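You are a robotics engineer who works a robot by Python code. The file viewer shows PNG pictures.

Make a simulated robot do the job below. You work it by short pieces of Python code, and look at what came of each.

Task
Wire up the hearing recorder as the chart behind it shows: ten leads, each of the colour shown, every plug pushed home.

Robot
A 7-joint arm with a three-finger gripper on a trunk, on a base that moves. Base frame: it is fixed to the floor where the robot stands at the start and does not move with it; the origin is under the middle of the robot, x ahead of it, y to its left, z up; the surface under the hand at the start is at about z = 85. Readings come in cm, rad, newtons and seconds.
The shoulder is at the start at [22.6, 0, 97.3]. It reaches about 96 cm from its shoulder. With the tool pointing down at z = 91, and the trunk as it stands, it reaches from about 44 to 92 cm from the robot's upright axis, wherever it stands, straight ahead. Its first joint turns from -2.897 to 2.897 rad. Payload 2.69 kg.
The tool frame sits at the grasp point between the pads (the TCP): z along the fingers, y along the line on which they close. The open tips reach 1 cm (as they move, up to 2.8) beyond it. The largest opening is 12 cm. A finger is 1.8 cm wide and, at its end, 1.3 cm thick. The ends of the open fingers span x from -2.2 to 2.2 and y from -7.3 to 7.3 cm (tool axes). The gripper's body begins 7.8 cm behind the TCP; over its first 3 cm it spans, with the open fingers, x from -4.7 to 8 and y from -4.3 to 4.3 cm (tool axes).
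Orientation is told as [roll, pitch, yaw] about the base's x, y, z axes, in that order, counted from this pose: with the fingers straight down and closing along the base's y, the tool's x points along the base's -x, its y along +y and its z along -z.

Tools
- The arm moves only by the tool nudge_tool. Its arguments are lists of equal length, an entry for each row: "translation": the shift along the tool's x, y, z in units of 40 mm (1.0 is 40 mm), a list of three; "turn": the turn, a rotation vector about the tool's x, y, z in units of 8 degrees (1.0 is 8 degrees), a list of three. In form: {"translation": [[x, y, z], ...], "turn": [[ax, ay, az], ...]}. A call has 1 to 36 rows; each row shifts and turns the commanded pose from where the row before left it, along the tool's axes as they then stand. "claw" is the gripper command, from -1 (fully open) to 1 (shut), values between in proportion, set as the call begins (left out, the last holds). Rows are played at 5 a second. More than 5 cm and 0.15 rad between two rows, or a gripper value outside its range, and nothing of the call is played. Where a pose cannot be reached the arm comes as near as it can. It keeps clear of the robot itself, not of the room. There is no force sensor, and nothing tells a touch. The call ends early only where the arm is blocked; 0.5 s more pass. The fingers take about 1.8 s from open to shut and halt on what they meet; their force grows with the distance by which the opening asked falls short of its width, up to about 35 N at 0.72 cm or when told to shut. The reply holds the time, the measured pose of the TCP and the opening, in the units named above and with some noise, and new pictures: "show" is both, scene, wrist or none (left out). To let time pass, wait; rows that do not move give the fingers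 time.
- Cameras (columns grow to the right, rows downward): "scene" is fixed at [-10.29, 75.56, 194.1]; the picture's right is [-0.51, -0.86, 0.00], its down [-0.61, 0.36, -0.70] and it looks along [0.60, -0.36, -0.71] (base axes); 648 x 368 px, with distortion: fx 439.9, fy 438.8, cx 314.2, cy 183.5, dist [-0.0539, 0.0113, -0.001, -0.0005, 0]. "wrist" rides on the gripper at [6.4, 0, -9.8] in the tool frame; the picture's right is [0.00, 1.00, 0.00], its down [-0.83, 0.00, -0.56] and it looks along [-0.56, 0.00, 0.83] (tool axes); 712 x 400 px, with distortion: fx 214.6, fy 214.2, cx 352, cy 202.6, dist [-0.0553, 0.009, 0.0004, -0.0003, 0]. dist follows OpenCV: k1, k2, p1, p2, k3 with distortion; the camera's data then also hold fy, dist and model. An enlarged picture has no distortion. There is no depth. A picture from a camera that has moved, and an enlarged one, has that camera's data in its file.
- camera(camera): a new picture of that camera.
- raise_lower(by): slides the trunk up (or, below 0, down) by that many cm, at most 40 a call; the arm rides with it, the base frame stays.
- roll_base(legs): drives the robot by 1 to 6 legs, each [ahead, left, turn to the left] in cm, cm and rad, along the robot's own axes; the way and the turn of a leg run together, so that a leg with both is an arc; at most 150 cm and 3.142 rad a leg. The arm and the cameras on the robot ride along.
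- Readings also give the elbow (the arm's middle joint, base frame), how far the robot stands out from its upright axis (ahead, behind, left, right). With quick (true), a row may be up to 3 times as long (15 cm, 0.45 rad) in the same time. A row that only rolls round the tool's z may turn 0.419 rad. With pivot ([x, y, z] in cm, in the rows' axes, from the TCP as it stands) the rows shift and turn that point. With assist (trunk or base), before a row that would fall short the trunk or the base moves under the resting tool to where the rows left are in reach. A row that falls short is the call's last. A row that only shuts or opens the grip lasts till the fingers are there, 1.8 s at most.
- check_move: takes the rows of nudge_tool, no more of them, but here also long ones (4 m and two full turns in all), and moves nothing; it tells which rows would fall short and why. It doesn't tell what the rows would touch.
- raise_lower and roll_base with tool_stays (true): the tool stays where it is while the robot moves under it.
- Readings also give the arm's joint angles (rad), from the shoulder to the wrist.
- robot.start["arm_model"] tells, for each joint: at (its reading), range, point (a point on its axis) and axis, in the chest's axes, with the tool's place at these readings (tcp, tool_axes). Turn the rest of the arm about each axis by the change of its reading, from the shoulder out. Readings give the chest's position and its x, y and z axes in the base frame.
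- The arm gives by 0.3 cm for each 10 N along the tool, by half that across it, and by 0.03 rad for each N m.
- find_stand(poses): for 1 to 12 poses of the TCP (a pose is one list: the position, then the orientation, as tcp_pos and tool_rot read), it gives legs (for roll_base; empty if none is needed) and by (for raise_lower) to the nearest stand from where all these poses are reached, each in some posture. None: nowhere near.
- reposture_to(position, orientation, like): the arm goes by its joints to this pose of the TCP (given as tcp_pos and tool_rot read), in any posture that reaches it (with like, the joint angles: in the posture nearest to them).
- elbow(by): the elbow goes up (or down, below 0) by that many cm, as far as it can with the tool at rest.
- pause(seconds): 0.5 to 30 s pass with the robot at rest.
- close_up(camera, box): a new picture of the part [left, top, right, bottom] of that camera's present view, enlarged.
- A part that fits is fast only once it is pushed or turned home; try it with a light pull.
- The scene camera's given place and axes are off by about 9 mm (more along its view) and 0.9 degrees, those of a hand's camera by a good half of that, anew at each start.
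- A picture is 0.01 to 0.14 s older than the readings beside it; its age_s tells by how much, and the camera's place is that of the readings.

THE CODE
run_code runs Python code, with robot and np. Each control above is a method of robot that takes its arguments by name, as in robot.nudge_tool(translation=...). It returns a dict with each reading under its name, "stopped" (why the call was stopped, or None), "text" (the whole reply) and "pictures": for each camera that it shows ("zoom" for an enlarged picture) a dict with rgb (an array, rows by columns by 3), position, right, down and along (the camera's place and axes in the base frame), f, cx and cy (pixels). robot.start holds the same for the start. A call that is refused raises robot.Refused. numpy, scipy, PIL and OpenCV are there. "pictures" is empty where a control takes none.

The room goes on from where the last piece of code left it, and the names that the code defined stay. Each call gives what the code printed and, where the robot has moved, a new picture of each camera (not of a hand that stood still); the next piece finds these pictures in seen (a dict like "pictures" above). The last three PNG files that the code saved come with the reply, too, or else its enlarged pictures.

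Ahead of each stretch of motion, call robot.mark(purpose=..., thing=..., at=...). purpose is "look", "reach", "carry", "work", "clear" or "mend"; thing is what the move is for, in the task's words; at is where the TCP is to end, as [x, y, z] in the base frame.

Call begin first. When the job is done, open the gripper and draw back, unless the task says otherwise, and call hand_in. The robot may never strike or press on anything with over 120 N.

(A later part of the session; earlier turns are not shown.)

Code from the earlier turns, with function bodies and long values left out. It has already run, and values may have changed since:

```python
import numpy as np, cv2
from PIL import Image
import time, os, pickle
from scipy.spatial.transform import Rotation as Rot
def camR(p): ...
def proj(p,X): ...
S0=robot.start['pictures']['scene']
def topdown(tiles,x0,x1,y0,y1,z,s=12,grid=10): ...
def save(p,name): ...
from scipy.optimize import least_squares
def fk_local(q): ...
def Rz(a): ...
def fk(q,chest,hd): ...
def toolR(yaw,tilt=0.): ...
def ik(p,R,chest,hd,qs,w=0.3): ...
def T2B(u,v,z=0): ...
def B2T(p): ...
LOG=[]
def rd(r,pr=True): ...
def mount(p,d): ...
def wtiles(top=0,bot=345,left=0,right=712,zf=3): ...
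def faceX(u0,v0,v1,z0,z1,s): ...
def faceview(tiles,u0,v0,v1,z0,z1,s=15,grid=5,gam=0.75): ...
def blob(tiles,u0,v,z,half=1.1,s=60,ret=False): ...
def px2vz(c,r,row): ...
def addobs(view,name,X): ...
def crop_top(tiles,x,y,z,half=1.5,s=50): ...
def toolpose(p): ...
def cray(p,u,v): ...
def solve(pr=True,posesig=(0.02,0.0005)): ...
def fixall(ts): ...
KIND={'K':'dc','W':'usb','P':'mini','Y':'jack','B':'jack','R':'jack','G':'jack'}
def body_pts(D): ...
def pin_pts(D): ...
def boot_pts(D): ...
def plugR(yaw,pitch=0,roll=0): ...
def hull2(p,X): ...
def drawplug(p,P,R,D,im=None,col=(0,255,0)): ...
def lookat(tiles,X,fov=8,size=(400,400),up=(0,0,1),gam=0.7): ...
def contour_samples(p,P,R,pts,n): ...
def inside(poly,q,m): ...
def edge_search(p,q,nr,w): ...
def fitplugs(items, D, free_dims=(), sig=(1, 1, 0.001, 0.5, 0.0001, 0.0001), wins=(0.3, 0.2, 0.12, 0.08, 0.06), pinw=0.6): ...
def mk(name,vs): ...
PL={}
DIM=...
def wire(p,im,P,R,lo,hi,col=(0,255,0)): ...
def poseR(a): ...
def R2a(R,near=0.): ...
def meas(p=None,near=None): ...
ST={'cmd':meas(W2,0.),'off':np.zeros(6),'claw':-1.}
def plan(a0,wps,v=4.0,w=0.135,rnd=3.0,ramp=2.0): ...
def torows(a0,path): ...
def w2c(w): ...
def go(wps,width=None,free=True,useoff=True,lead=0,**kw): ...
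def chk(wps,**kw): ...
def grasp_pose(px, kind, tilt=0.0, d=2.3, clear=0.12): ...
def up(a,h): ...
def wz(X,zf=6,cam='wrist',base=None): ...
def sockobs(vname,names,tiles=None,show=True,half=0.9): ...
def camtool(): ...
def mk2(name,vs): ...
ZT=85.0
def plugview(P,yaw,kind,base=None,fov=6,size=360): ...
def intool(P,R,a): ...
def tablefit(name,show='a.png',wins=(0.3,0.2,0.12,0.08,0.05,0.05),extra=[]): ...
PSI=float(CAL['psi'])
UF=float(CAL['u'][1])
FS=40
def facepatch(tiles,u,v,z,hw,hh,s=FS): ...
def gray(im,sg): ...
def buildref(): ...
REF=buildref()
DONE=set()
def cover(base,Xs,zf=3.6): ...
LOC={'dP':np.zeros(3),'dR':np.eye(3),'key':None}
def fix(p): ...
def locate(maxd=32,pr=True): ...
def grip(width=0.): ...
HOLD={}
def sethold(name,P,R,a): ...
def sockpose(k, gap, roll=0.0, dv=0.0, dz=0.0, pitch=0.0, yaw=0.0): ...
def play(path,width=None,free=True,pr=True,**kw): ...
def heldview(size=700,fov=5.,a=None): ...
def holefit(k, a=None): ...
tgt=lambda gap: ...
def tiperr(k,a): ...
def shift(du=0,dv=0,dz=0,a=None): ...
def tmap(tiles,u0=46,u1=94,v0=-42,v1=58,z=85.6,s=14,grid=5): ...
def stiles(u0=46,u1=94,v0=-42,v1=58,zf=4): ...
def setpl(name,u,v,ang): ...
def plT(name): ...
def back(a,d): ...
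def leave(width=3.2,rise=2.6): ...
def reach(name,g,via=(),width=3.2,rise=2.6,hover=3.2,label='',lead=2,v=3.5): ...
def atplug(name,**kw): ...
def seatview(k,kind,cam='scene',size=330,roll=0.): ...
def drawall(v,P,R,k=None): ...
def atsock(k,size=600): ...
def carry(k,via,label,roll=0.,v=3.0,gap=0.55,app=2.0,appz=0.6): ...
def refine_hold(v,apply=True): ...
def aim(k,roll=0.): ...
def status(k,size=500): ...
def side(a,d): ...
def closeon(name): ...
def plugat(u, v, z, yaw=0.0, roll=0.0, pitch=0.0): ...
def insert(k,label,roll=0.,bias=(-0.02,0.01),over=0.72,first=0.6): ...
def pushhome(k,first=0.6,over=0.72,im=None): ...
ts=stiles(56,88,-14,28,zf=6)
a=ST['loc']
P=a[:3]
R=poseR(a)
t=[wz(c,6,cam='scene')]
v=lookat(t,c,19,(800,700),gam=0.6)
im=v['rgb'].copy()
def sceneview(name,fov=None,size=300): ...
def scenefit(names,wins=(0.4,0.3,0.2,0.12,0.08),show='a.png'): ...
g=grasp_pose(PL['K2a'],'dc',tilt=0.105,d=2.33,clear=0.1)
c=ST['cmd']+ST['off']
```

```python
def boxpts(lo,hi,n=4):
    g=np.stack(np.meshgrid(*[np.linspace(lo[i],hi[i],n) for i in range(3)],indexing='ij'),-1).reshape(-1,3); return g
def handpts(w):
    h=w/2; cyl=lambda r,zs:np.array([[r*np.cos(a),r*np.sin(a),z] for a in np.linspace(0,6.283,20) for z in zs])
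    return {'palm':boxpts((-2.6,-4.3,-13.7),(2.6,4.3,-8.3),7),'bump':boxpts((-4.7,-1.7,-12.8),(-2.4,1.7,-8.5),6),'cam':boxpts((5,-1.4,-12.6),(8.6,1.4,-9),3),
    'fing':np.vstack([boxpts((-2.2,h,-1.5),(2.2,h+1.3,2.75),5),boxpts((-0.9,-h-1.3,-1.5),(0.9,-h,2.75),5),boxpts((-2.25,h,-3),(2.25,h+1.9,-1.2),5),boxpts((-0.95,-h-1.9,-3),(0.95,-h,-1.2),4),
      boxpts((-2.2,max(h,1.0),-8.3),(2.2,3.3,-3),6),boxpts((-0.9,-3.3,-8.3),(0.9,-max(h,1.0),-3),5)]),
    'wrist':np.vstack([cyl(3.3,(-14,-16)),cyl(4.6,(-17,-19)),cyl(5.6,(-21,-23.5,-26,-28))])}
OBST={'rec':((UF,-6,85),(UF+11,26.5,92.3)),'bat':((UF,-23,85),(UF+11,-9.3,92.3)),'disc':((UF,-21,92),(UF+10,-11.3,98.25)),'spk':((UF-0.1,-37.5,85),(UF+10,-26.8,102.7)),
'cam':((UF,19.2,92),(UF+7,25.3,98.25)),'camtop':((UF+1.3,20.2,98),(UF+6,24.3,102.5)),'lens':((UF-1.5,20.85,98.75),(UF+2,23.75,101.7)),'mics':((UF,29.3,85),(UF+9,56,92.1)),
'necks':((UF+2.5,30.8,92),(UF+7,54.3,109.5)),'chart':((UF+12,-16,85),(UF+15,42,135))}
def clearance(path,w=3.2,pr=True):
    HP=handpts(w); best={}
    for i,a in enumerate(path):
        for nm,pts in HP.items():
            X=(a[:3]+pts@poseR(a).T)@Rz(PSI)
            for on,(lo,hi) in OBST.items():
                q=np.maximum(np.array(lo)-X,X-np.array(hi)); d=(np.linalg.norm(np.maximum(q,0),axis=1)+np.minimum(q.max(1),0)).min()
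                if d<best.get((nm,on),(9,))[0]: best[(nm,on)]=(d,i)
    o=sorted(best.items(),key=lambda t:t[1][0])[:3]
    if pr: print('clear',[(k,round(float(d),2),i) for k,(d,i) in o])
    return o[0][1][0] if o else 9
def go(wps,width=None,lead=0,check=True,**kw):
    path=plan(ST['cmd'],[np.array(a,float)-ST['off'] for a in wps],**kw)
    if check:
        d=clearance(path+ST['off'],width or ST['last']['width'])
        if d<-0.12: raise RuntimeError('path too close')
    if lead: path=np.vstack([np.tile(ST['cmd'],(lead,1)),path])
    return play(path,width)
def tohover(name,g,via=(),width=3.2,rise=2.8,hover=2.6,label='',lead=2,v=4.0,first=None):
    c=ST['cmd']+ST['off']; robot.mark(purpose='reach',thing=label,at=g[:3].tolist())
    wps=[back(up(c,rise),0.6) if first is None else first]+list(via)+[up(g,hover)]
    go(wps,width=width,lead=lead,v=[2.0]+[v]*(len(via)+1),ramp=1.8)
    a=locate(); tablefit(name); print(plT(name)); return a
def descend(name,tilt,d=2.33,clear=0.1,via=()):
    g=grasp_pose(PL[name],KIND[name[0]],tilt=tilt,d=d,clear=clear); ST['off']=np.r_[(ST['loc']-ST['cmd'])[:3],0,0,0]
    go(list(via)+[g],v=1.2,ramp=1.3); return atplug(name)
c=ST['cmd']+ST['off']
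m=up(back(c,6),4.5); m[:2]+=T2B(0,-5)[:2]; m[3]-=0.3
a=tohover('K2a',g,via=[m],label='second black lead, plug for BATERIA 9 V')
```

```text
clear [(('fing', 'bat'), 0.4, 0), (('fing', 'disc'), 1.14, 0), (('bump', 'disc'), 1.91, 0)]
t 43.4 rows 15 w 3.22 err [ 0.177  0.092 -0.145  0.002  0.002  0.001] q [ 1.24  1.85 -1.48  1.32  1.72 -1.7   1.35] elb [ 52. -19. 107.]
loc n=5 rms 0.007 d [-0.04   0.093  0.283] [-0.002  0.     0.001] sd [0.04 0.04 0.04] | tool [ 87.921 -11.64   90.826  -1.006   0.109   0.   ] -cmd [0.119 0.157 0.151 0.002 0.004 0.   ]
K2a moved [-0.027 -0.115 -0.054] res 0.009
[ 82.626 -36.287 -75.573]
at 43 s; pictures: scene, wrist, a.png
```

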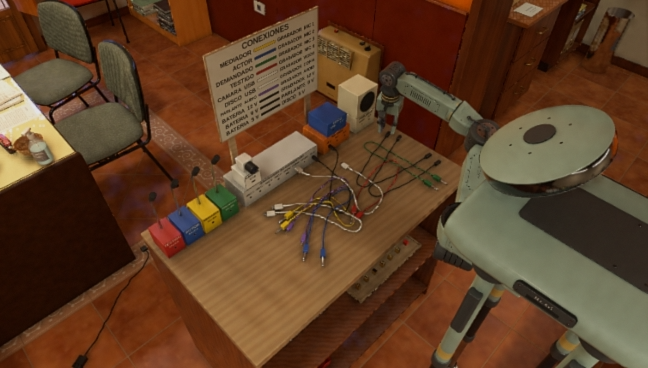

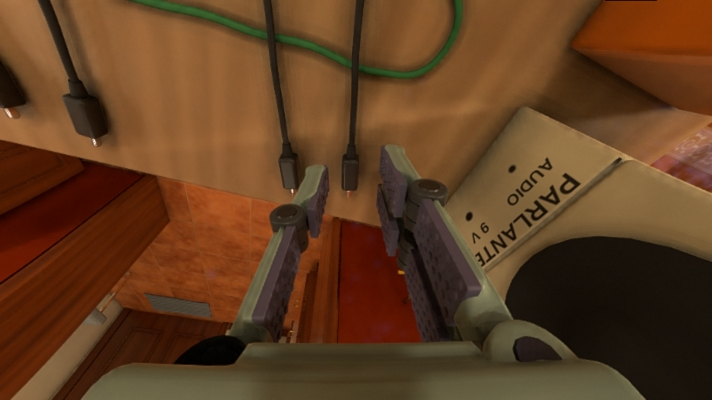

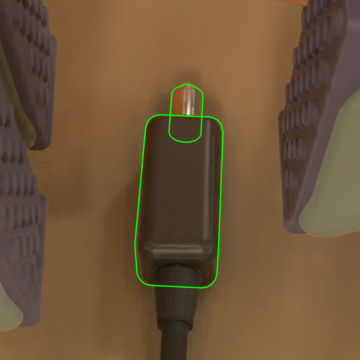

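```python
tablefit('K2b',show=None); tablefit('K3a',show=None); print(plT('K2b'),plT('K3a'))
save(np.hstack([seatview('B12','dc'),seatview('COP','usb')]),'b.png')
def take(name,tilt,d=2.33,clear=0.1,via=(),tol=(0.03,0.32)):
    descend(name,tilt,d,clear,via); return takeif(name,tol)
def takeif(name,tol=(0.03,0.32)):
    P,R=ST['pl']; p,Rr=intool(P,R,ST['loc']); ahead=-p[0]-2.2
    if tol[0]<ahead<tol[1] and abs(p[1])<0.4: closeon(name); return True
    print('NOT CLOSED'); return False
take('K2a',0.105)
```

```text
K2b moved [ 0.037 -0.098 -0.026] res 0.007
K3a moved [-0.112 -0.143 -0.062] res 0.009
[ 78.284 -37.521 -74.796] [ 64.035 -37.349 -96.46 ]
clear [(('palm', 'spk'), 4.8, 0), (('fing', 'spk'), 5.44, 0), (('wrist', 'spk'), 5.91, 3)]
t 44.7 rows 4 w 3.22 err [ 0.119 -0.104  0.079  0.002  0.005  0.002] q [ 1.25  1.83 -1.51  1.35  1.7  -1.66  1.42] elb [ 52. -19. 107.]
loc n=5 rms 0.008 d [-0.021  0.236  0.091] [-0.001  0.001  0.001] sd [0.04 0.03 0.04] | tool [ 87.776 -11.855  88.139  -1.059   0.111   0.001] -cmd [0.038 0.11  0.175 0.003 0.006 0.001]
K2a moved [-0.023  0.029  0.003] res 0.008
plug in tool [-2.296  0.078  2.759] yaw 0.0 front ahead of finger 0.1
hold [-2.296  0.078  2.759] ypr [ 0.     0.111 -0.001]
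t 45.6 width 1.29 None
pin dy [np.float64(0.158)] body front dx 0.038
at 46 s; pictures: scene, wrist, b.png, a.png
```

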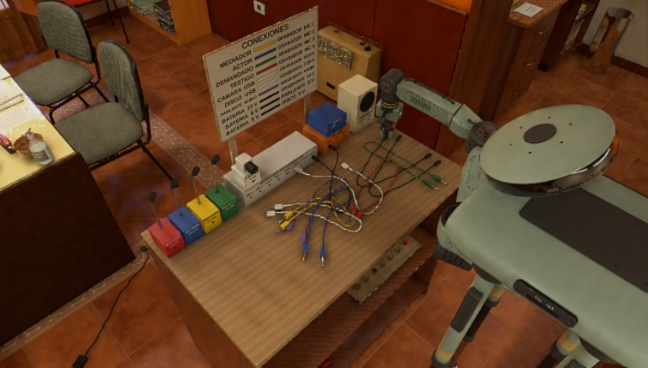

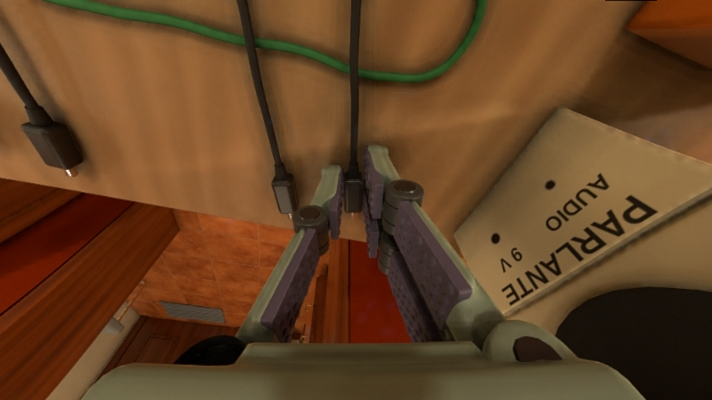

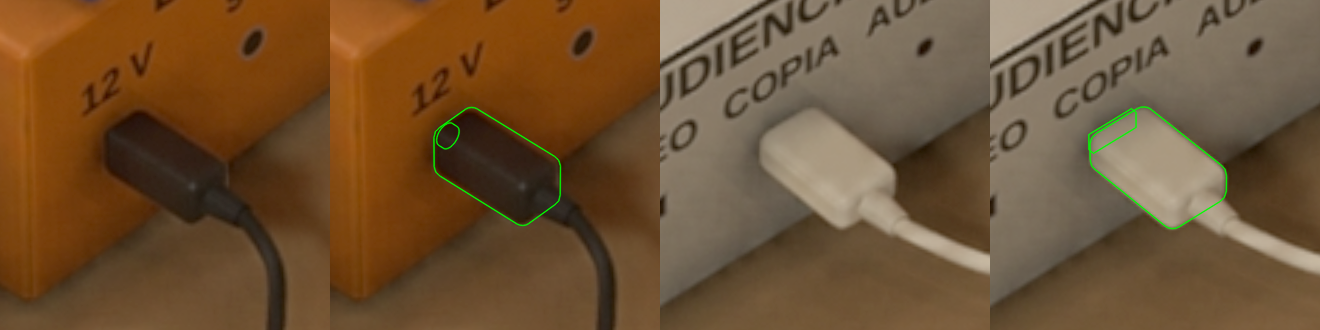

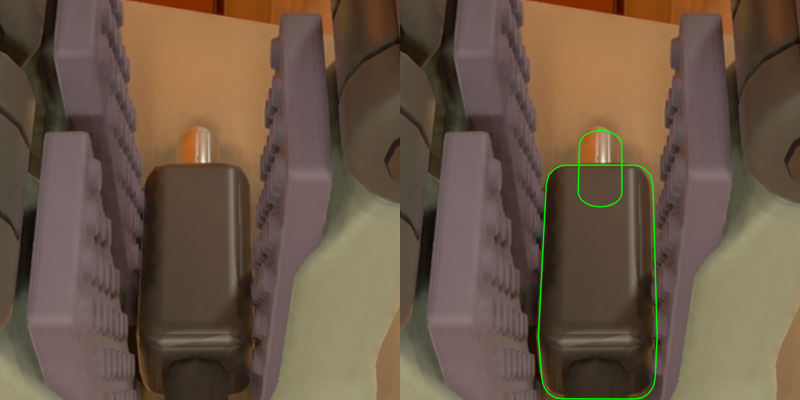

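```python
HOLD['p'][1]=-0.02
_rh=refine_hold
def refine_hold(v,apply=True,lim=0.08):
    o,dx=_rh(v,False)
    if apply and abs(o[-1][1])<lim: HOLD['p']=HOLD['p']+HOLD['R'][:,1]*o[-1][1]
    return o,dx
ST['off']=np.array([0,0.08,0.03,0,0,0])
a=carry('B9',[plugat(83,-35.5,88.8,-72),plugat(86.5,-27,90,-35),plugat(88,-18.5,89.5,-5)],'second black lead, plug for BATERIA 9 V')
refine_hold(ST['v'],False)
```

```text
clear [(('bump', 'disc'), 1.36, 14), (('fing', 'bat'), 1.6, 14), (('fing', 'disc'), 1.99, 14)]
t 49.1 rows 15 w 1.29 err [ 0.221  0.111 -0.075 -0.004 -0.001 -0.003] q [ 1.04  1.8  -1.39  1.45  1.73 -1.67  0.45] elb [ 58. -14. 106.]
loc n=15 rms 0.016 d [-0.141  0.013  0.056] [ 0.    -0.002 -0.001] sd [0.02 0.01 0.03] | tool [88.822  6.605 90.558  0.252  0.111 -0.003] -cmd [ 0.101  0.081 -0.005 -0.005  0.001 -0.003]
hole [ 0.05   0.026 -0.002  0.003] tip [-0.451 -0.052 -0.033]
pin dy [np.float64(-0.014)] body front dx 0.026
at 49 s; pictures: scene, wrist, a.png
```

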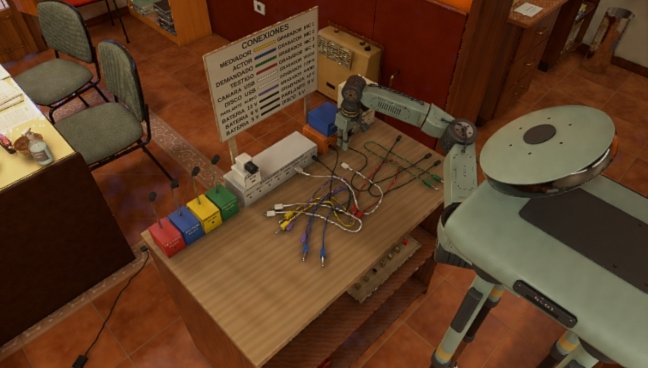

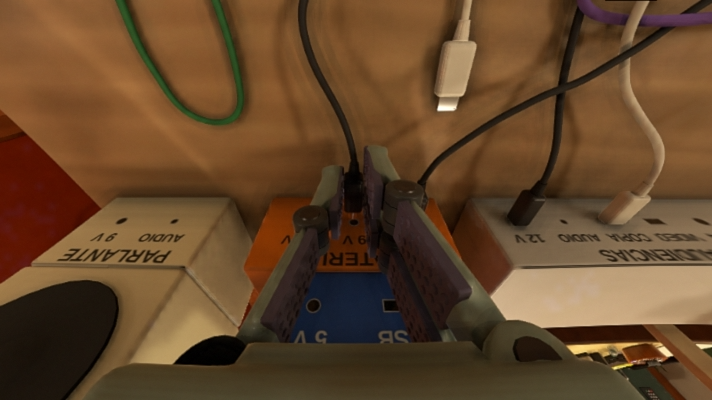

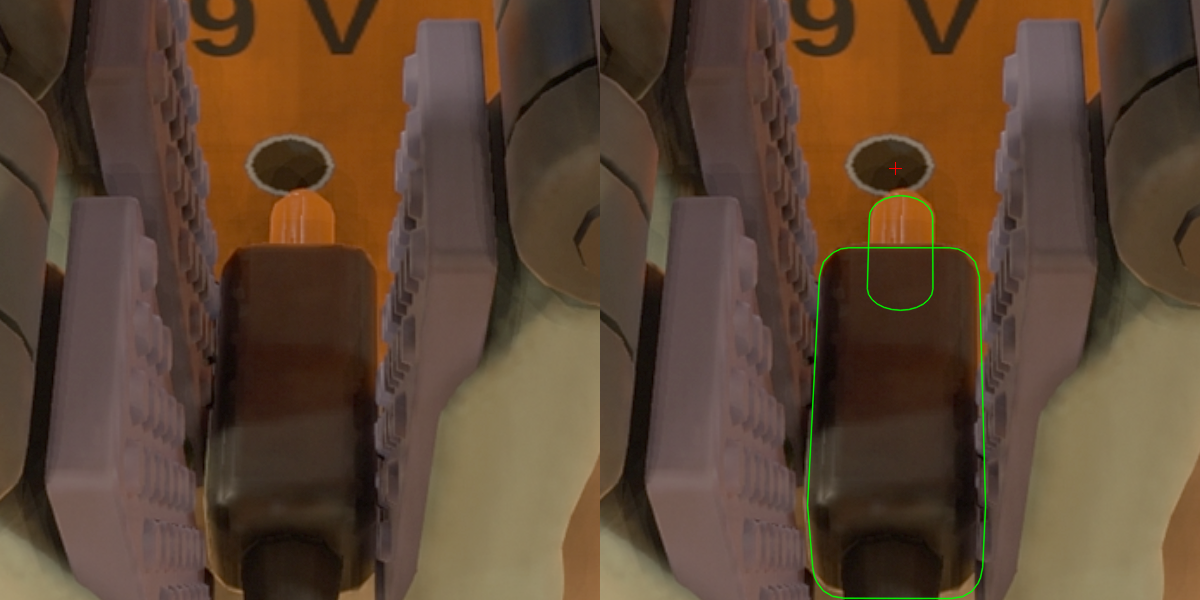

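```python
refine_hold(ST['v'])
def pushhome(k,first=0.6,over=0.72,im=None):
    tg=ST['tg']; pl=HOLD['D']['pl']; n=int(np.ceil((pl+over-first)/(0.4 if pl<2 else 0.6)))
    play([tg(d) for d in np.linspace(first,pl+over,n+1)[1:]]+[tg(pl+over),tg(pl+over),tg(pl+0.25),tg(pl-0.12)])
    return seated(k,im)
def seated(k,im=None):
    pl=HOLD['D']['pl']; a=locate(); t1=tiperr(k,a); v,P,R=heldview(size=400); o,dx=refine_hold(v,False)
    e=B2T(P-v['position']); gap=pl-t1[0]-dx-t1[2]*e[0]/abs(e[2])
    print('tip',t1,'gap to face %.3f'%gap); save(np.hstack(([im] if im is not None else [])+[v['rgb'],drawall(v,P,R)]),'a.png'); DONE.add(k); return True
insert('B9','black plug into BATERIA 9 V')
```

```text
pin dy [np.float64(-0.014)] body front dx 0.026
trim v 0.115 z 0.059
pin dy [np.float64(-0.002)] body front dx 0.006
entered [0.344 0.07  0.025] +dx 0.31
t 51.8 rows 7 w 1.29 err [ 0.286  0.06  -0.043 -0.     0.008 -0.003] q [ 1.01  1.8  -1.4   1.4   1.73 -1.66  0.42] elb [ 58. -14. 107.]
loc n=11 rms 0.014 d [-0.139  0.139 -0.012] [-0.001 -0.001 -0.003] sd [0.02 0.03 0.02] | tool [90.077  7.05  90.587  0.259  0.119 -0.   ] -cmd [ 0.134  0.134 -0.047 -0.003  0.009 -0.003]
pin dy [np.float64(0.106)] body front dx 0.054
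tip [0.895 0.08  0.023] gap to face -0.020
at 52 s; pictures: scene, wrist, a.png
```

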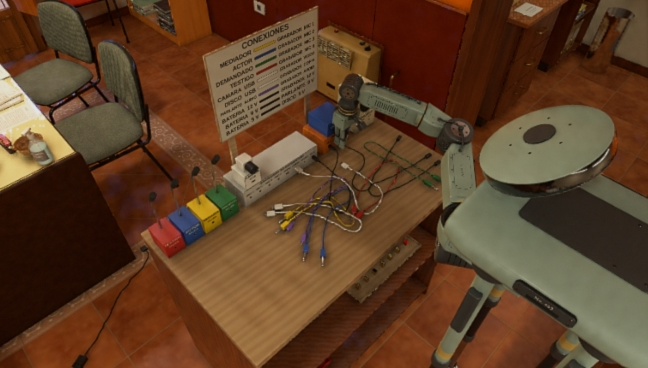

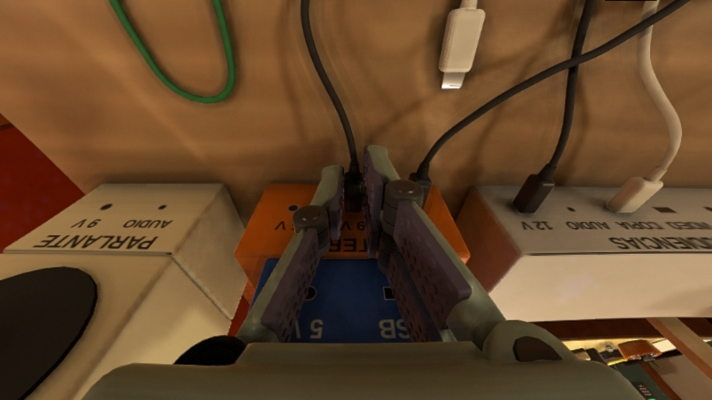

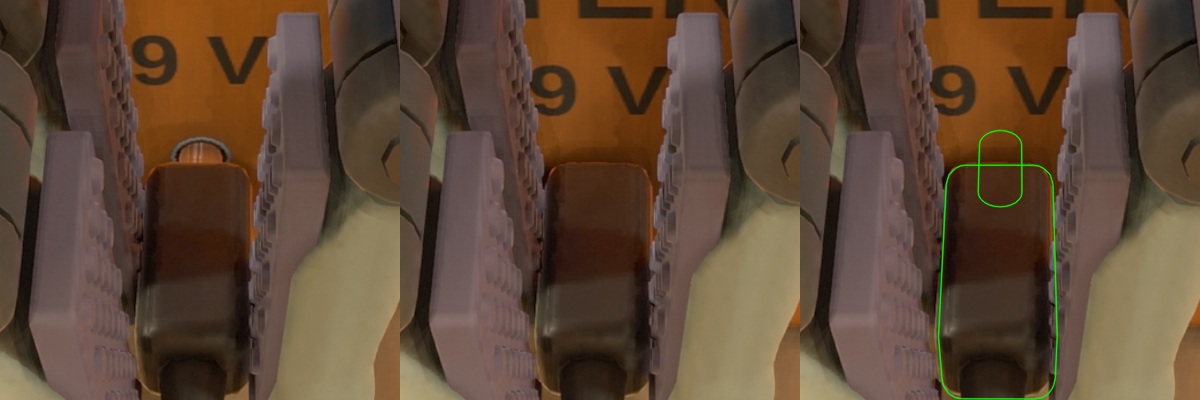

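```python
old=PL['K2b'].copy(); scenefit(['K2b'],show='b.png'); new=PL['K2b'].copy()
if np.linalg.norm((new-old)[:2])<0.25: PL['K2b']=old
g=grasp_pose(PL['K2b'],'dc',tilt=0.245,d=2.36,clear=0.05); print(g)
c=ST['cmd']+ST['off']; m=up(back(c,7),4.5); m[:2]+=T2B(0,-5)[:2]; m[3]-=0.35
ST['off']=np.array([0.08,0.12,0.1,0,0,0])
a=tohover('K2b',g,via=[m],hover=2.2,label='second black lead, plug for PARLANTE 9 V')
```

```text
K2b [ 78.271 -37.392 -72.909] moved [-0.045  0.122  0.033] res 0.022
[ 83.733 -13.763  88.3    -1.049   0.245   0.   ]
clear [(('fing', 'bat'), 0.36, 0), (('fing', 'disc'), 0.71, 0), (('bump', 'disc'), 1.91, 0)]
t 55.6 rows 15 w 3.19 err [0.054 0.02  0.024 0.001 0.003 0.001] q [ 1.41  1.89 -1.47  1.59  1.64 -1.64  1.5 ] elb [ 48. -22. 109.]
loc n=5 rms 0.010 d [-0.029  0.235  0.051] [-0.002  0.001  0.001] sd [0.06 0.05 0.04] | tool [ 83.621 -13.652  90.485  -1.047   0.249   0.   ] -cmd [-0.031  0.23   0.085  0.002  0.004  0.   ]
K2b moved [-0.085 -0.002 -0.011] res 0.011
[ 78.201 -37.502 -75.418]
at 56 s; pictures: scene, wrist, b.png, a.png
```

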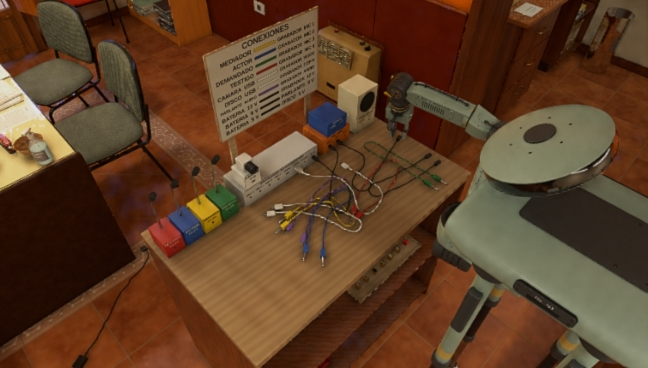

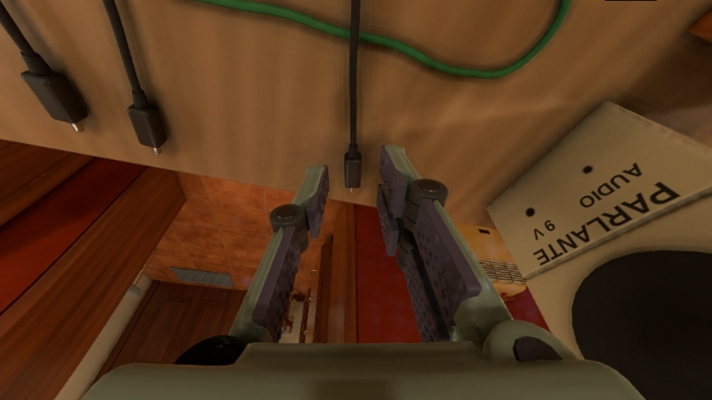

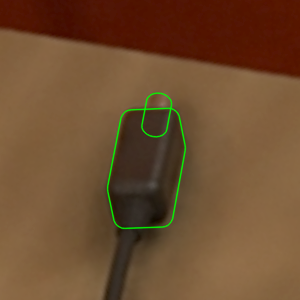

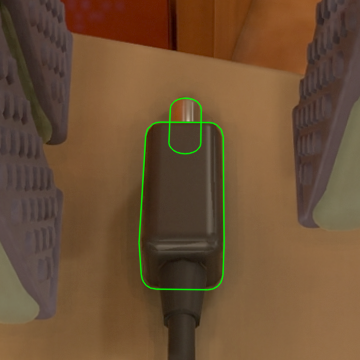

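```python
setpl('K3b',59.5,-36.7,-96)
ims=[]
for n in ('K3a','K3b'):
    tablefit(n,show='t.png',wins=(0.5,0.3,0.2,0.12,0.08,0.05)); ims.append(np.array(Image.open('t.png'))); print(plT(n))
os.remove('t.png'); save(np.hstack(ims),'b.png')
take('K2b',0.245,d=2.36,clear=0.05)
```

```text
K3a moved [-0.049 -0.026 -0.001] res 0.011
[ 63.981 -37.362 -96.544]
K3b moved [-0.132  0.001 -0.003] res 0.006
[ 59.372 -36.666 -96.182]
clear []
t 56.8 rows 4 w 3.19 err [-0.003  0.091  0.123  0.004  0.005  0.001] q [ 1.41  1.87 -1.5   1.61  1.62 -1.61  1.52] elb [ 47. -22. 108.]
loc n=4 rms 0.010 d [-0.041  0.015  0.02 ] [-0.003  0.     0.001] sd [0.06 0.04 0.04] | tool [ 83.664 -13.903  88.378  -1.054   0.252  -0.001] -cmd [-0.044  0.077  0.163  0.005  0.007 -0.001]
K2b moved [ 0.024 -0.002  0.002] res 0.008
plug in tool [-2.153  0.093  3.371] yaw -0.004 front ahead of finger -0.05
NOT CLOSED
at 57 s; pictures: scene, wrist, b.png, a.png
```

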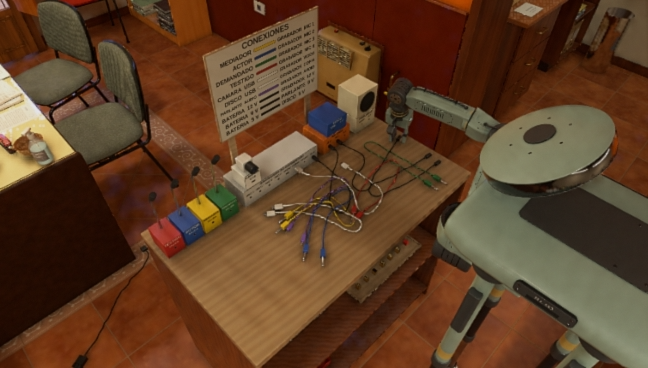

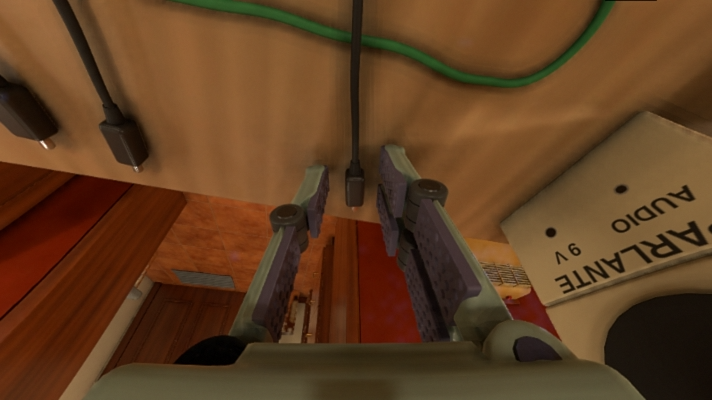

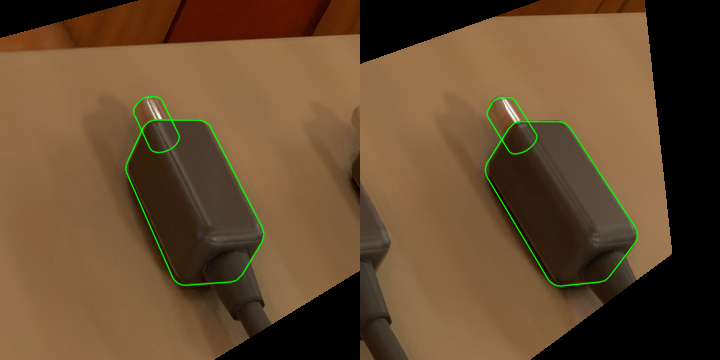

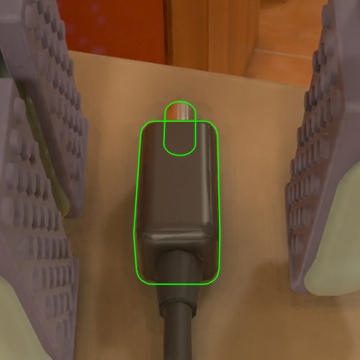

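```python
def ahead_now():
    P,R=ST['pl']; a=ST['loc']; Rt=poseR(a); c=a[:3]+Rt@np.array([-2.2,0,2.75]); lo=a[:3]+Rt@np.array([2.2,0,2.8])
    return float((P-c)@R[:,0]), float(lo[2]-ZT)
def takeif(name,tol=(0.06,0.36)):
    P,R=ST['pl']; p,Rr=intool(P,R,ST['loc']); ah,lo=ahead_now(); print('ahead %.2f lowest corner %.2f'%(ah,lo))
    if tol[0]<ah<tol[1] and abs(p[1])<0.4: closeon(name); return True
    print('NOT CLOSED'); return False
def trim(name,tilt,d,clear):
    g=grasp_pose(PL[name],KIND[name[0]],tilt=tilt,d=d,clear=clear); dl=g-ST['loc']; dl[3:]=0; print('trim',dl[:3]); play([ST['cmd']+dl]); atplug(name)
trim('K2b',0.25,2.36,0.04); takeif('K2b')
```

```text
trim [ 0.026  0.161 -0.081]
t 57.3 rows 1 w 3.14 err [ 0.082 -0.059  0.133  0.001  0.004  0.002] q [ 1.41  1.87 -1.5   1.61  1.62 -1.61  1.52] elb [ 48. -22. 108.]
loc n=4 rms 0.011 d [0.005 0.181 0.074] [-0.003  0.     0.001] sd [0.06 0.06 0.04] | tool [ 83.785 -13.72   88.365  -1.057   0.252  -0.   ] -cmd [ 0.051  0.098  0.231  0.003  0.007 -0.   ]
K2b moved [ 0.002  0.031 -0.002] res 0.012
plug in tool [-2.226 -0.081  3.378] yaw -0.003 front ahead of finger 0.03
ahead 0.18 lowest corner 0.10
hold [-2.226 -0.081  3.378] ypr [-0.003  0.252 -0.001]
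t 58.3 width 1.34 None
pin dy [np.float64(-0.182)] body front dx 0.146
at 58 s; pictures: scene, wrist, a.png
```

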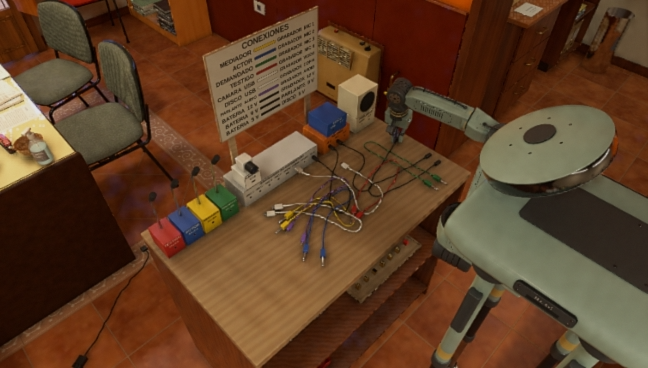

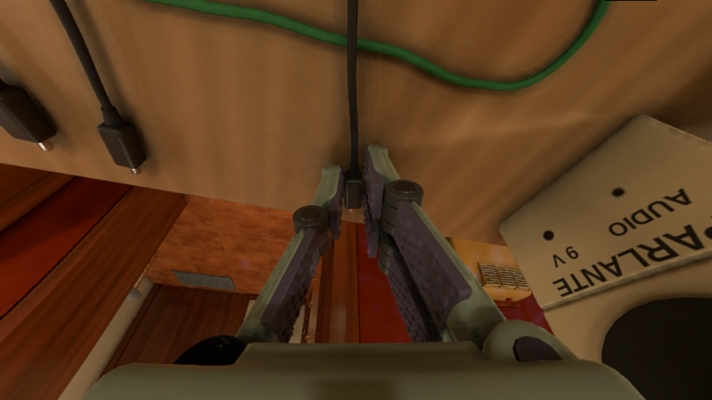

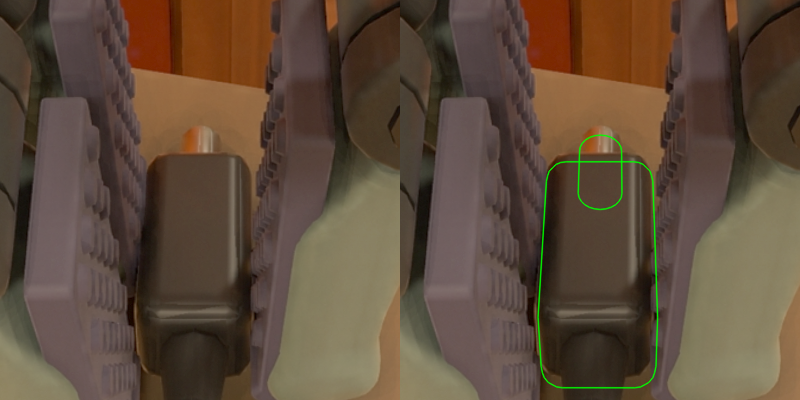

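```python
a=locate(); P,R=ST['pl']; p,Rr=intool(P,R,a); print(p)
HOLD['p'][[0,2]]=p[[0,2]]
v,P,R=heldview(size=700); refine_hold(v,False); save(np.hstack([v['rgb'],drawall(v,P,R)]),'a.png')
```

```text
loc n=4 rms 0.011 d [-0.021  0.116  0.071] [-0.003  0.     0.001] sd [0.06 0.05 0.04] | tool [ 83.787 -13.692  88.28   -1.056   0.245  -0.004] -cmd [ 0.053  0.126  0.145  0.004 -0.    -0.004]
[-2.294 -0.088  3.284]
pin dy [np.float64(0.172)] body front dx -0.01
at 58 s; pictures: a.png
```

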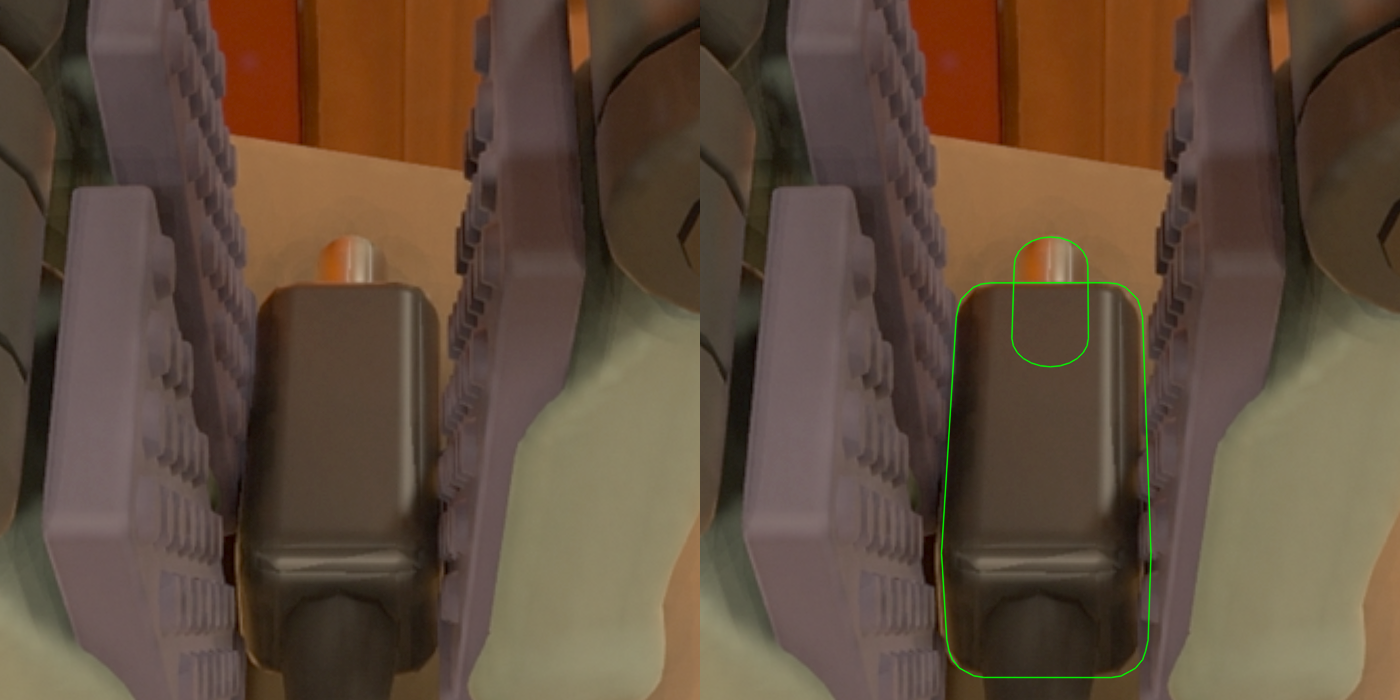

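```python
def holdyaw(d,about=0.):
    # turn the held plug's model about its own up axis, round a point 'about' cm along it
    c=HOLD['p']+HOLD['R'][:,0]*about; HOLD['R']=HOLD['R']@Rz(d); HOLD['p']=c-HOLD['R'][:,0]*about
holdyaw(-0.015); HOLD['dx0']=0.
def closeon(name):
    P,R=ST['pl']; a0=ST['loc'].copy(); n0=len(LOC['M'])
    grip(0.); a=locate(pr=False); good=n0>=3 and len(LOC['M'])>=3
    sethold(name,P,R,a if good else a0); print('hand moved',(a-a0)[:3],good)
    HOLD['p'][1]=-0.02; x=HOLD['R'][:,0].copy(); x[1]=0; x/=np.linalg.norm(x); y=np.array([0,1.,0]); HOLD['R']=np.c_[x,y,np.cross(x,y)]
    v,P,R=heldview(size=500); o,dx=refine_hold(v,False); HOLD['dx0']=dx; save(np.hstack([v['rgb'],drawall(v,P,R)]),'a.png'); return a
ST['off']=np.array([0.03,0.1,0.05,0,0,0])
a=carry('P9',[plugat(79.5,-37.3,88.3,-68),plugat(85,-35.5,89,-20)],'second black lead, plug for PARLANTE 9 V',app=1.6,appz=0.3)
refine_hold(ST['v'],False)
```

```text
clear [(('fing', 'spk'), 1.63, 13), (('bump', 'spk'), 1.98, 13), (('palm', 'spk'), 3.94, 13)]
t 61.4 rows 14 w 1.34 err [ 0.159 -0.02  -0.026 -0.    -0.003 -0.   ] q [ 1.23  1.75 -1.38  1.23  1.68 -1.56  0.02] elb [ 53. -20. 105.]
loc n=9 rms 0.022 d [-0.046  0.122  0.055] [ 0.001 -0.     0.   ] sd [0.03 0.02 0.03] | tool [ 92.97  -11.151  90.685   0.272   0.25    0.   ] -cmd [ 0.075  0.093  0.024  0.    -0.002  0.   ]
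hole [-0.104  0.005 -0.     0.004] tip [-0.515 -0.017 -0.036]
pin dy [np.float64(-0.138)] body front dx -0.058
at 62 s; pictures: scene, wrist, a.png
```

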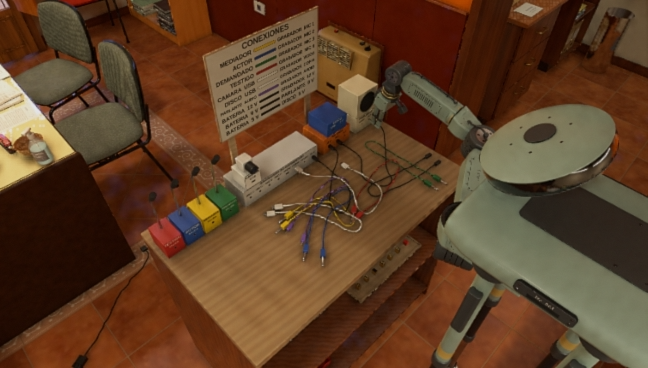

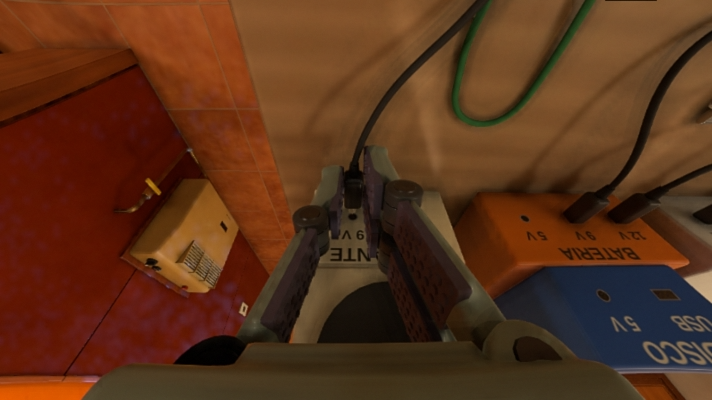

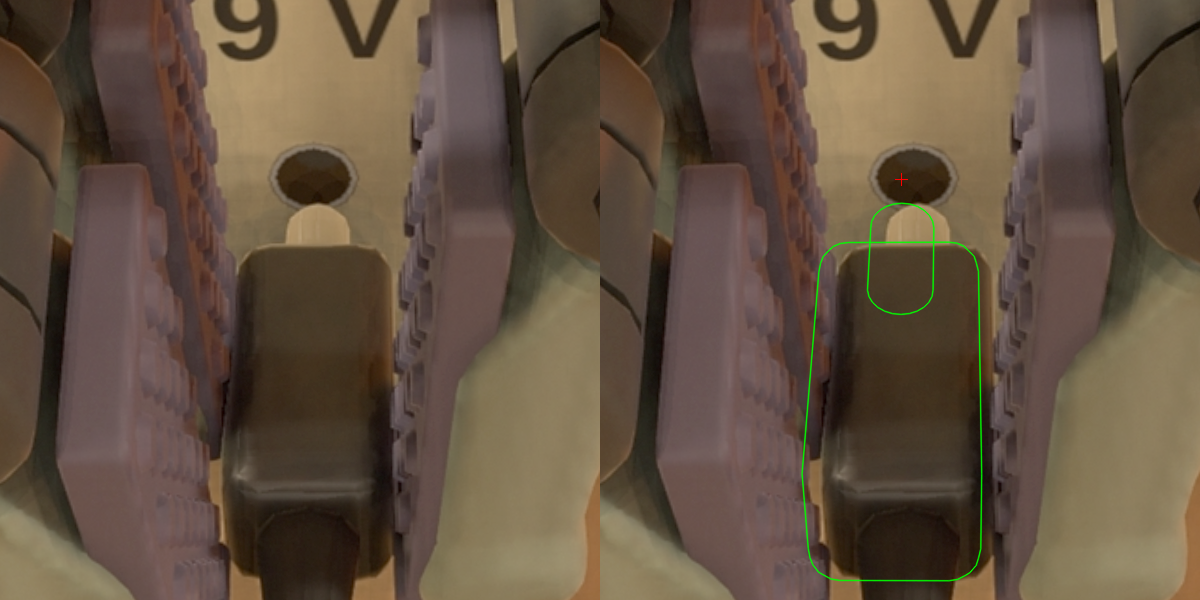

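```python
refine_hold(ST['v'],lim=0.2); HOLD['p']=HOLD['p']-HOLD['R'][:,2]*0.02
clearance([sockpose('P9',-0.95)+[0,0,0,0,-0.025,0]],1.3)
insert('P9','black plug into PARLANTE 9 V')
```

```text
pin dy [np.float64(-0.138)] body front dx -0.058
clear [(('fing', 'spk'), 0.18, 0), (('bump', 'spk'), 0.24, 0), (('palm', 'spk'), 2.23, 0)]
trim v 0.051 z 0.061
pin dy [np.float64(0.134)] body front dx -0.026
entered [ 0.332 -0.098  0.026] +dx 0.31
t 64.4 rows 7 w 1.34 err [ 0.305 -0.027  0.005  0.001 -0.003 -0.003] q [ 1.18  1.75 -1.38  1.18  1.66 -1.56  0.  ] elb [ 54. -18. 104.]
loc n=6 rms 0.022 d [-0.096  0.146  0.034] [0.002 0.001 0.001] sd [0.05 0.06 0.06] | tool [ 94.35  -10.756  90.763   0.274   0.252  -0.001] -cmd [ 0.168  0.117  0.04   0.002 -0.003 -0.   ]
pin dy [np.float64(0.07)] body front dx -0.01
tip [ 0.926 -0.118  0.03 ] gap to face 0.000
at 64 s; pictures: scene, wrist, a.png
```

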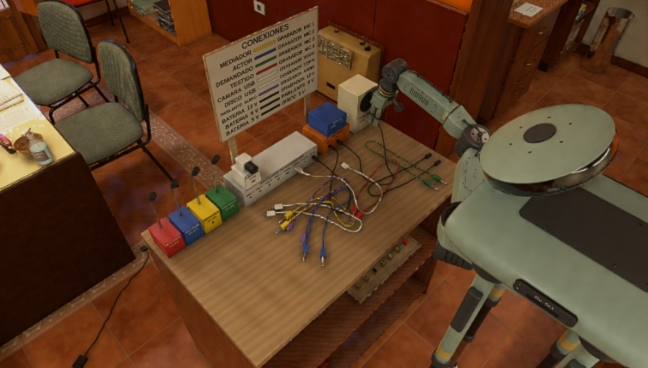

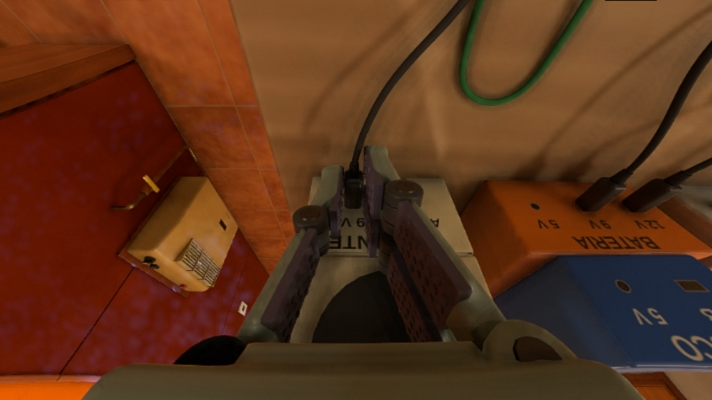

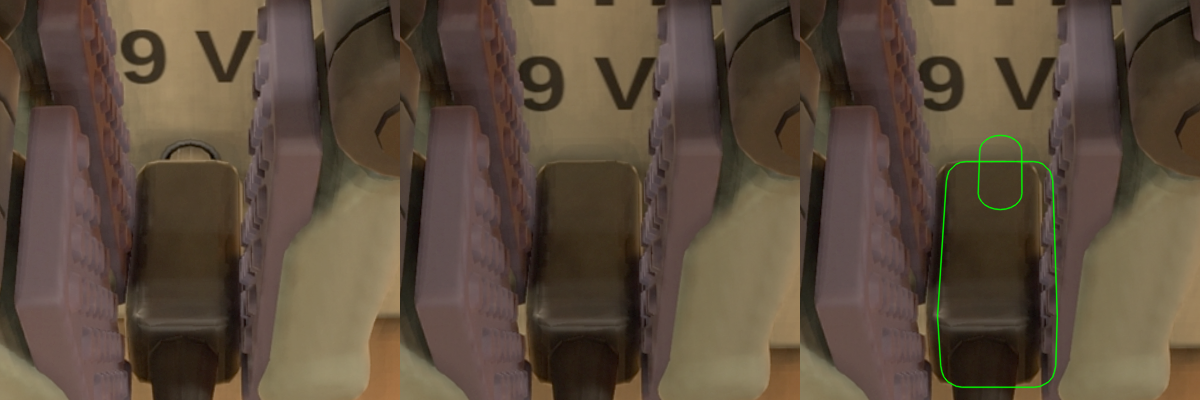

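```python
EP={'n':-1,'base':None}
def wbase():
    if EP['n']!=len(LOG):
        p=robot.camera(camera='wrist')['pictures']['wrist']
        for i in range(4):
            time.sleep(0.4); q=robot.camera(camera='wrist')['pictures']['wrist']
            same=np.array_equal(p['position'],q['position']); p=q
            if same: break
        EP.update(n=len(LOG),base=p)
    return EP['base']
def zoom(cam,box,name=None):
    if cam=='wrist': b=wbase()
    z=dict(robot.close_up(camera=cam,box=[int(x) for x in box])['pictures']['zoom'])
    if cam=='wrist': z.update({k:b[k] for k in('position','right','down','along')})
    if name: save(z,name)
    return z
def wz(X,zf=6,cam='wrist',base=None):
    p=fix(wbase() if cam=='wrist' else S0); u,v=proj(p,np.array(X)); H,W=p['rgb'].shape[:2]; w=W/zf; h=H/zf
    l=int(np.clip(u-w/2,0,W-w-1)); t=int(np.clip(v-h/2,0,H-h-1)); return zoom(cam,[l,t,l+int(w)+1,t+int(h)+1])
def meas(p=None,near=None):
    P,R=toolpose(wbase() if p is None else p); return np.r_[P,R2a(R,ST['cmd'][3] if near is None else near)]
def locate(maxd=34,pr=True):
    base=wbase(); LOC['key']=None; p=fix(base); ks=[];Xs=[]
    for k,(f,g) in REF.items():
        if k in DONE: continue
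        u,v,z,hw,hh=f; X=np.array([T2B(u,v+a*(hw+.4),z+b*(hh+.4)) for a in(-1,1) for b in(-1,1)]); e=X.mean(0)-p['position']
        if np.linalg.norm(e)>maxd or e@p['along']<0.35*np.linalg.norm(e): continue
        uv=proj(p,X)
        if uv[:,0].min()<8 or uv[:,0].max()>704 or uv[:,1].min()<6 or uv[:,1].max()>362: continue
        ks.append(k);Xs.append(X)
    M=[]
    for k,t in zip(ks,cover(base,Xs)):
        (u,v,z,hw,hh),g=REF[k]; m=0.5; c=cv2.matchTemplate(gray(facepatch([t],u,v,z,hw+m,hh+m),1.6),g,cv2.TM_CCOEFF_NORMED)
        i,j=np.unravel_index(c.argmax(),c.shape)
        if c[i,j]<0.88 or min(i,j)==0 or i==c.shape[0]-1 or j==c.shape[1]-1: continue
        di=0.5*(c[i-1,j]-c[i+1,j])/(c[i-1,j]-2*c[i,j]+c[i+1,j]); dj=0.5*(c[i,j-1]-c[i,j+1])/(c[i,j-1]-2*c[i,j]+c[i,j+1])
        Y=T2B(u,v+m-(j+dj)/FS,z+m-(i+di)/FS); d=Y-p['position']; M.append((k,T2B(u,v,z),d/np.linalg.norm(d)))
    C,Rc=camtool(); exp=ST['cmd'][:3]+ST['off'][:3]
    def toolof(x):
        Rt=Rot.from_rotvec(x[3:]).as_matrix()@camR(p)@Rc.T; return p['position']+x[:3]-Rt@C,Rt
    X=np.array([m[1] for m in M]).reshape(-1,3); Dd=np.array([m[2] for m in M]).reshape(-1,3)
    def res(x): return np.r_[np.cross(X-p['position']-x[:3],Dd@Rot.from_rotvec(x[3:]).as_matrix().T).ravel()/0.012,x[:3]/0.12,x[3:]/0.002,(toolof(x)[0]-exp)/(0.1 if len(M)<3 else 0.5)]
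    s=least_squares(res,np.zeros(6),loss='soft_l1',x_scale=[.1]*3+[.002]*3); x=s.x; rms=np.sqrt(np.mean(s.fun[:-9]**2))*0.012 if M else 0; sd=np.sqrt(np.diag(np.linalg.inv(s.jac.T@s.jac)))
    LOC.update(dP=x[:3],dR=Rot.from_rotvec(x[3:]).as_matrix(),key=base['position'].copy(),M=M,base=base)
    P,Rt=toolof(x); a=np.r_[P,R2a(Rt,ST['cmd'][3])]; ST['loc']=a
    if pr: print('loc n=%d rms %.3f d'%(len(M),rms),B2T(x[:3]).round(2),'sd',sd[:3].round(2),'| T',B2T(a[:3]).round(2),'-cmd',(a-ST['cmd']))
    return a
save(tmap(stiles(46,94,-42,10,zf=5),46,94,-42,12,s=17),'b.png')
```

```text
at 64 s; pictures: b.png
```

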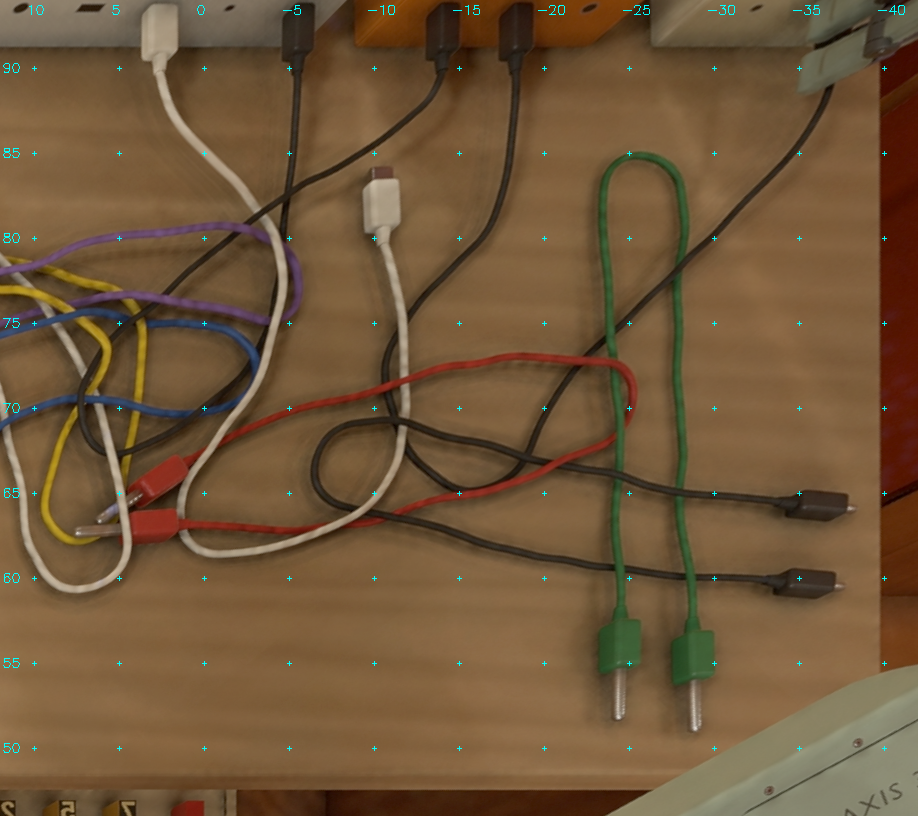

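```python
g=grasp_pose(PL['K3a'],'dc',tilt=0.105,d=2.36,clear=0.12); print(g)
c=ST['cmd']+ST['off']; m=up(back(c,8),4.0); m[3]-=0.35
ST['off']=np.array([0.03,0.1,0.1,0,0,0])
a=tohover('K3a',g,via=[m],hover=2.2,label='third black lead, plug for BATERIA 5 V',first=back(up(c,2.6),1.2))
```

```text
[ 70.997 -17.251  88.135  -1.428   0.105   0.   ]
clear [(('fing', 'spk'), 0.54, 0), (('bump', 'spk'), 0.91, 0), (('palm', 'spk'), 2.87, 0)]
t 68.8 rows 18 w 3.19 err [0.205 0.071 0.001 0.001 0.001 0.002] q [ 1.75  1.93 -1.4   1.84  1.85 -1.65  1.81] elb [ 36. -26. 110.]
loc n=0 rms 0.000 d [-0.1   0.04  0.06] sd [0.11 0.08 0.09] | T [ 64.34 -34.75  90.3 ] -cmd [0.096 0.088 0.061 0.001 0.001 0.002]
K3a moved [0.091 0.141 0.005] res 0.011
[ 64.105 -37.248 -96.285]
at 69 s; pictures: scene, wrist, a.png
```

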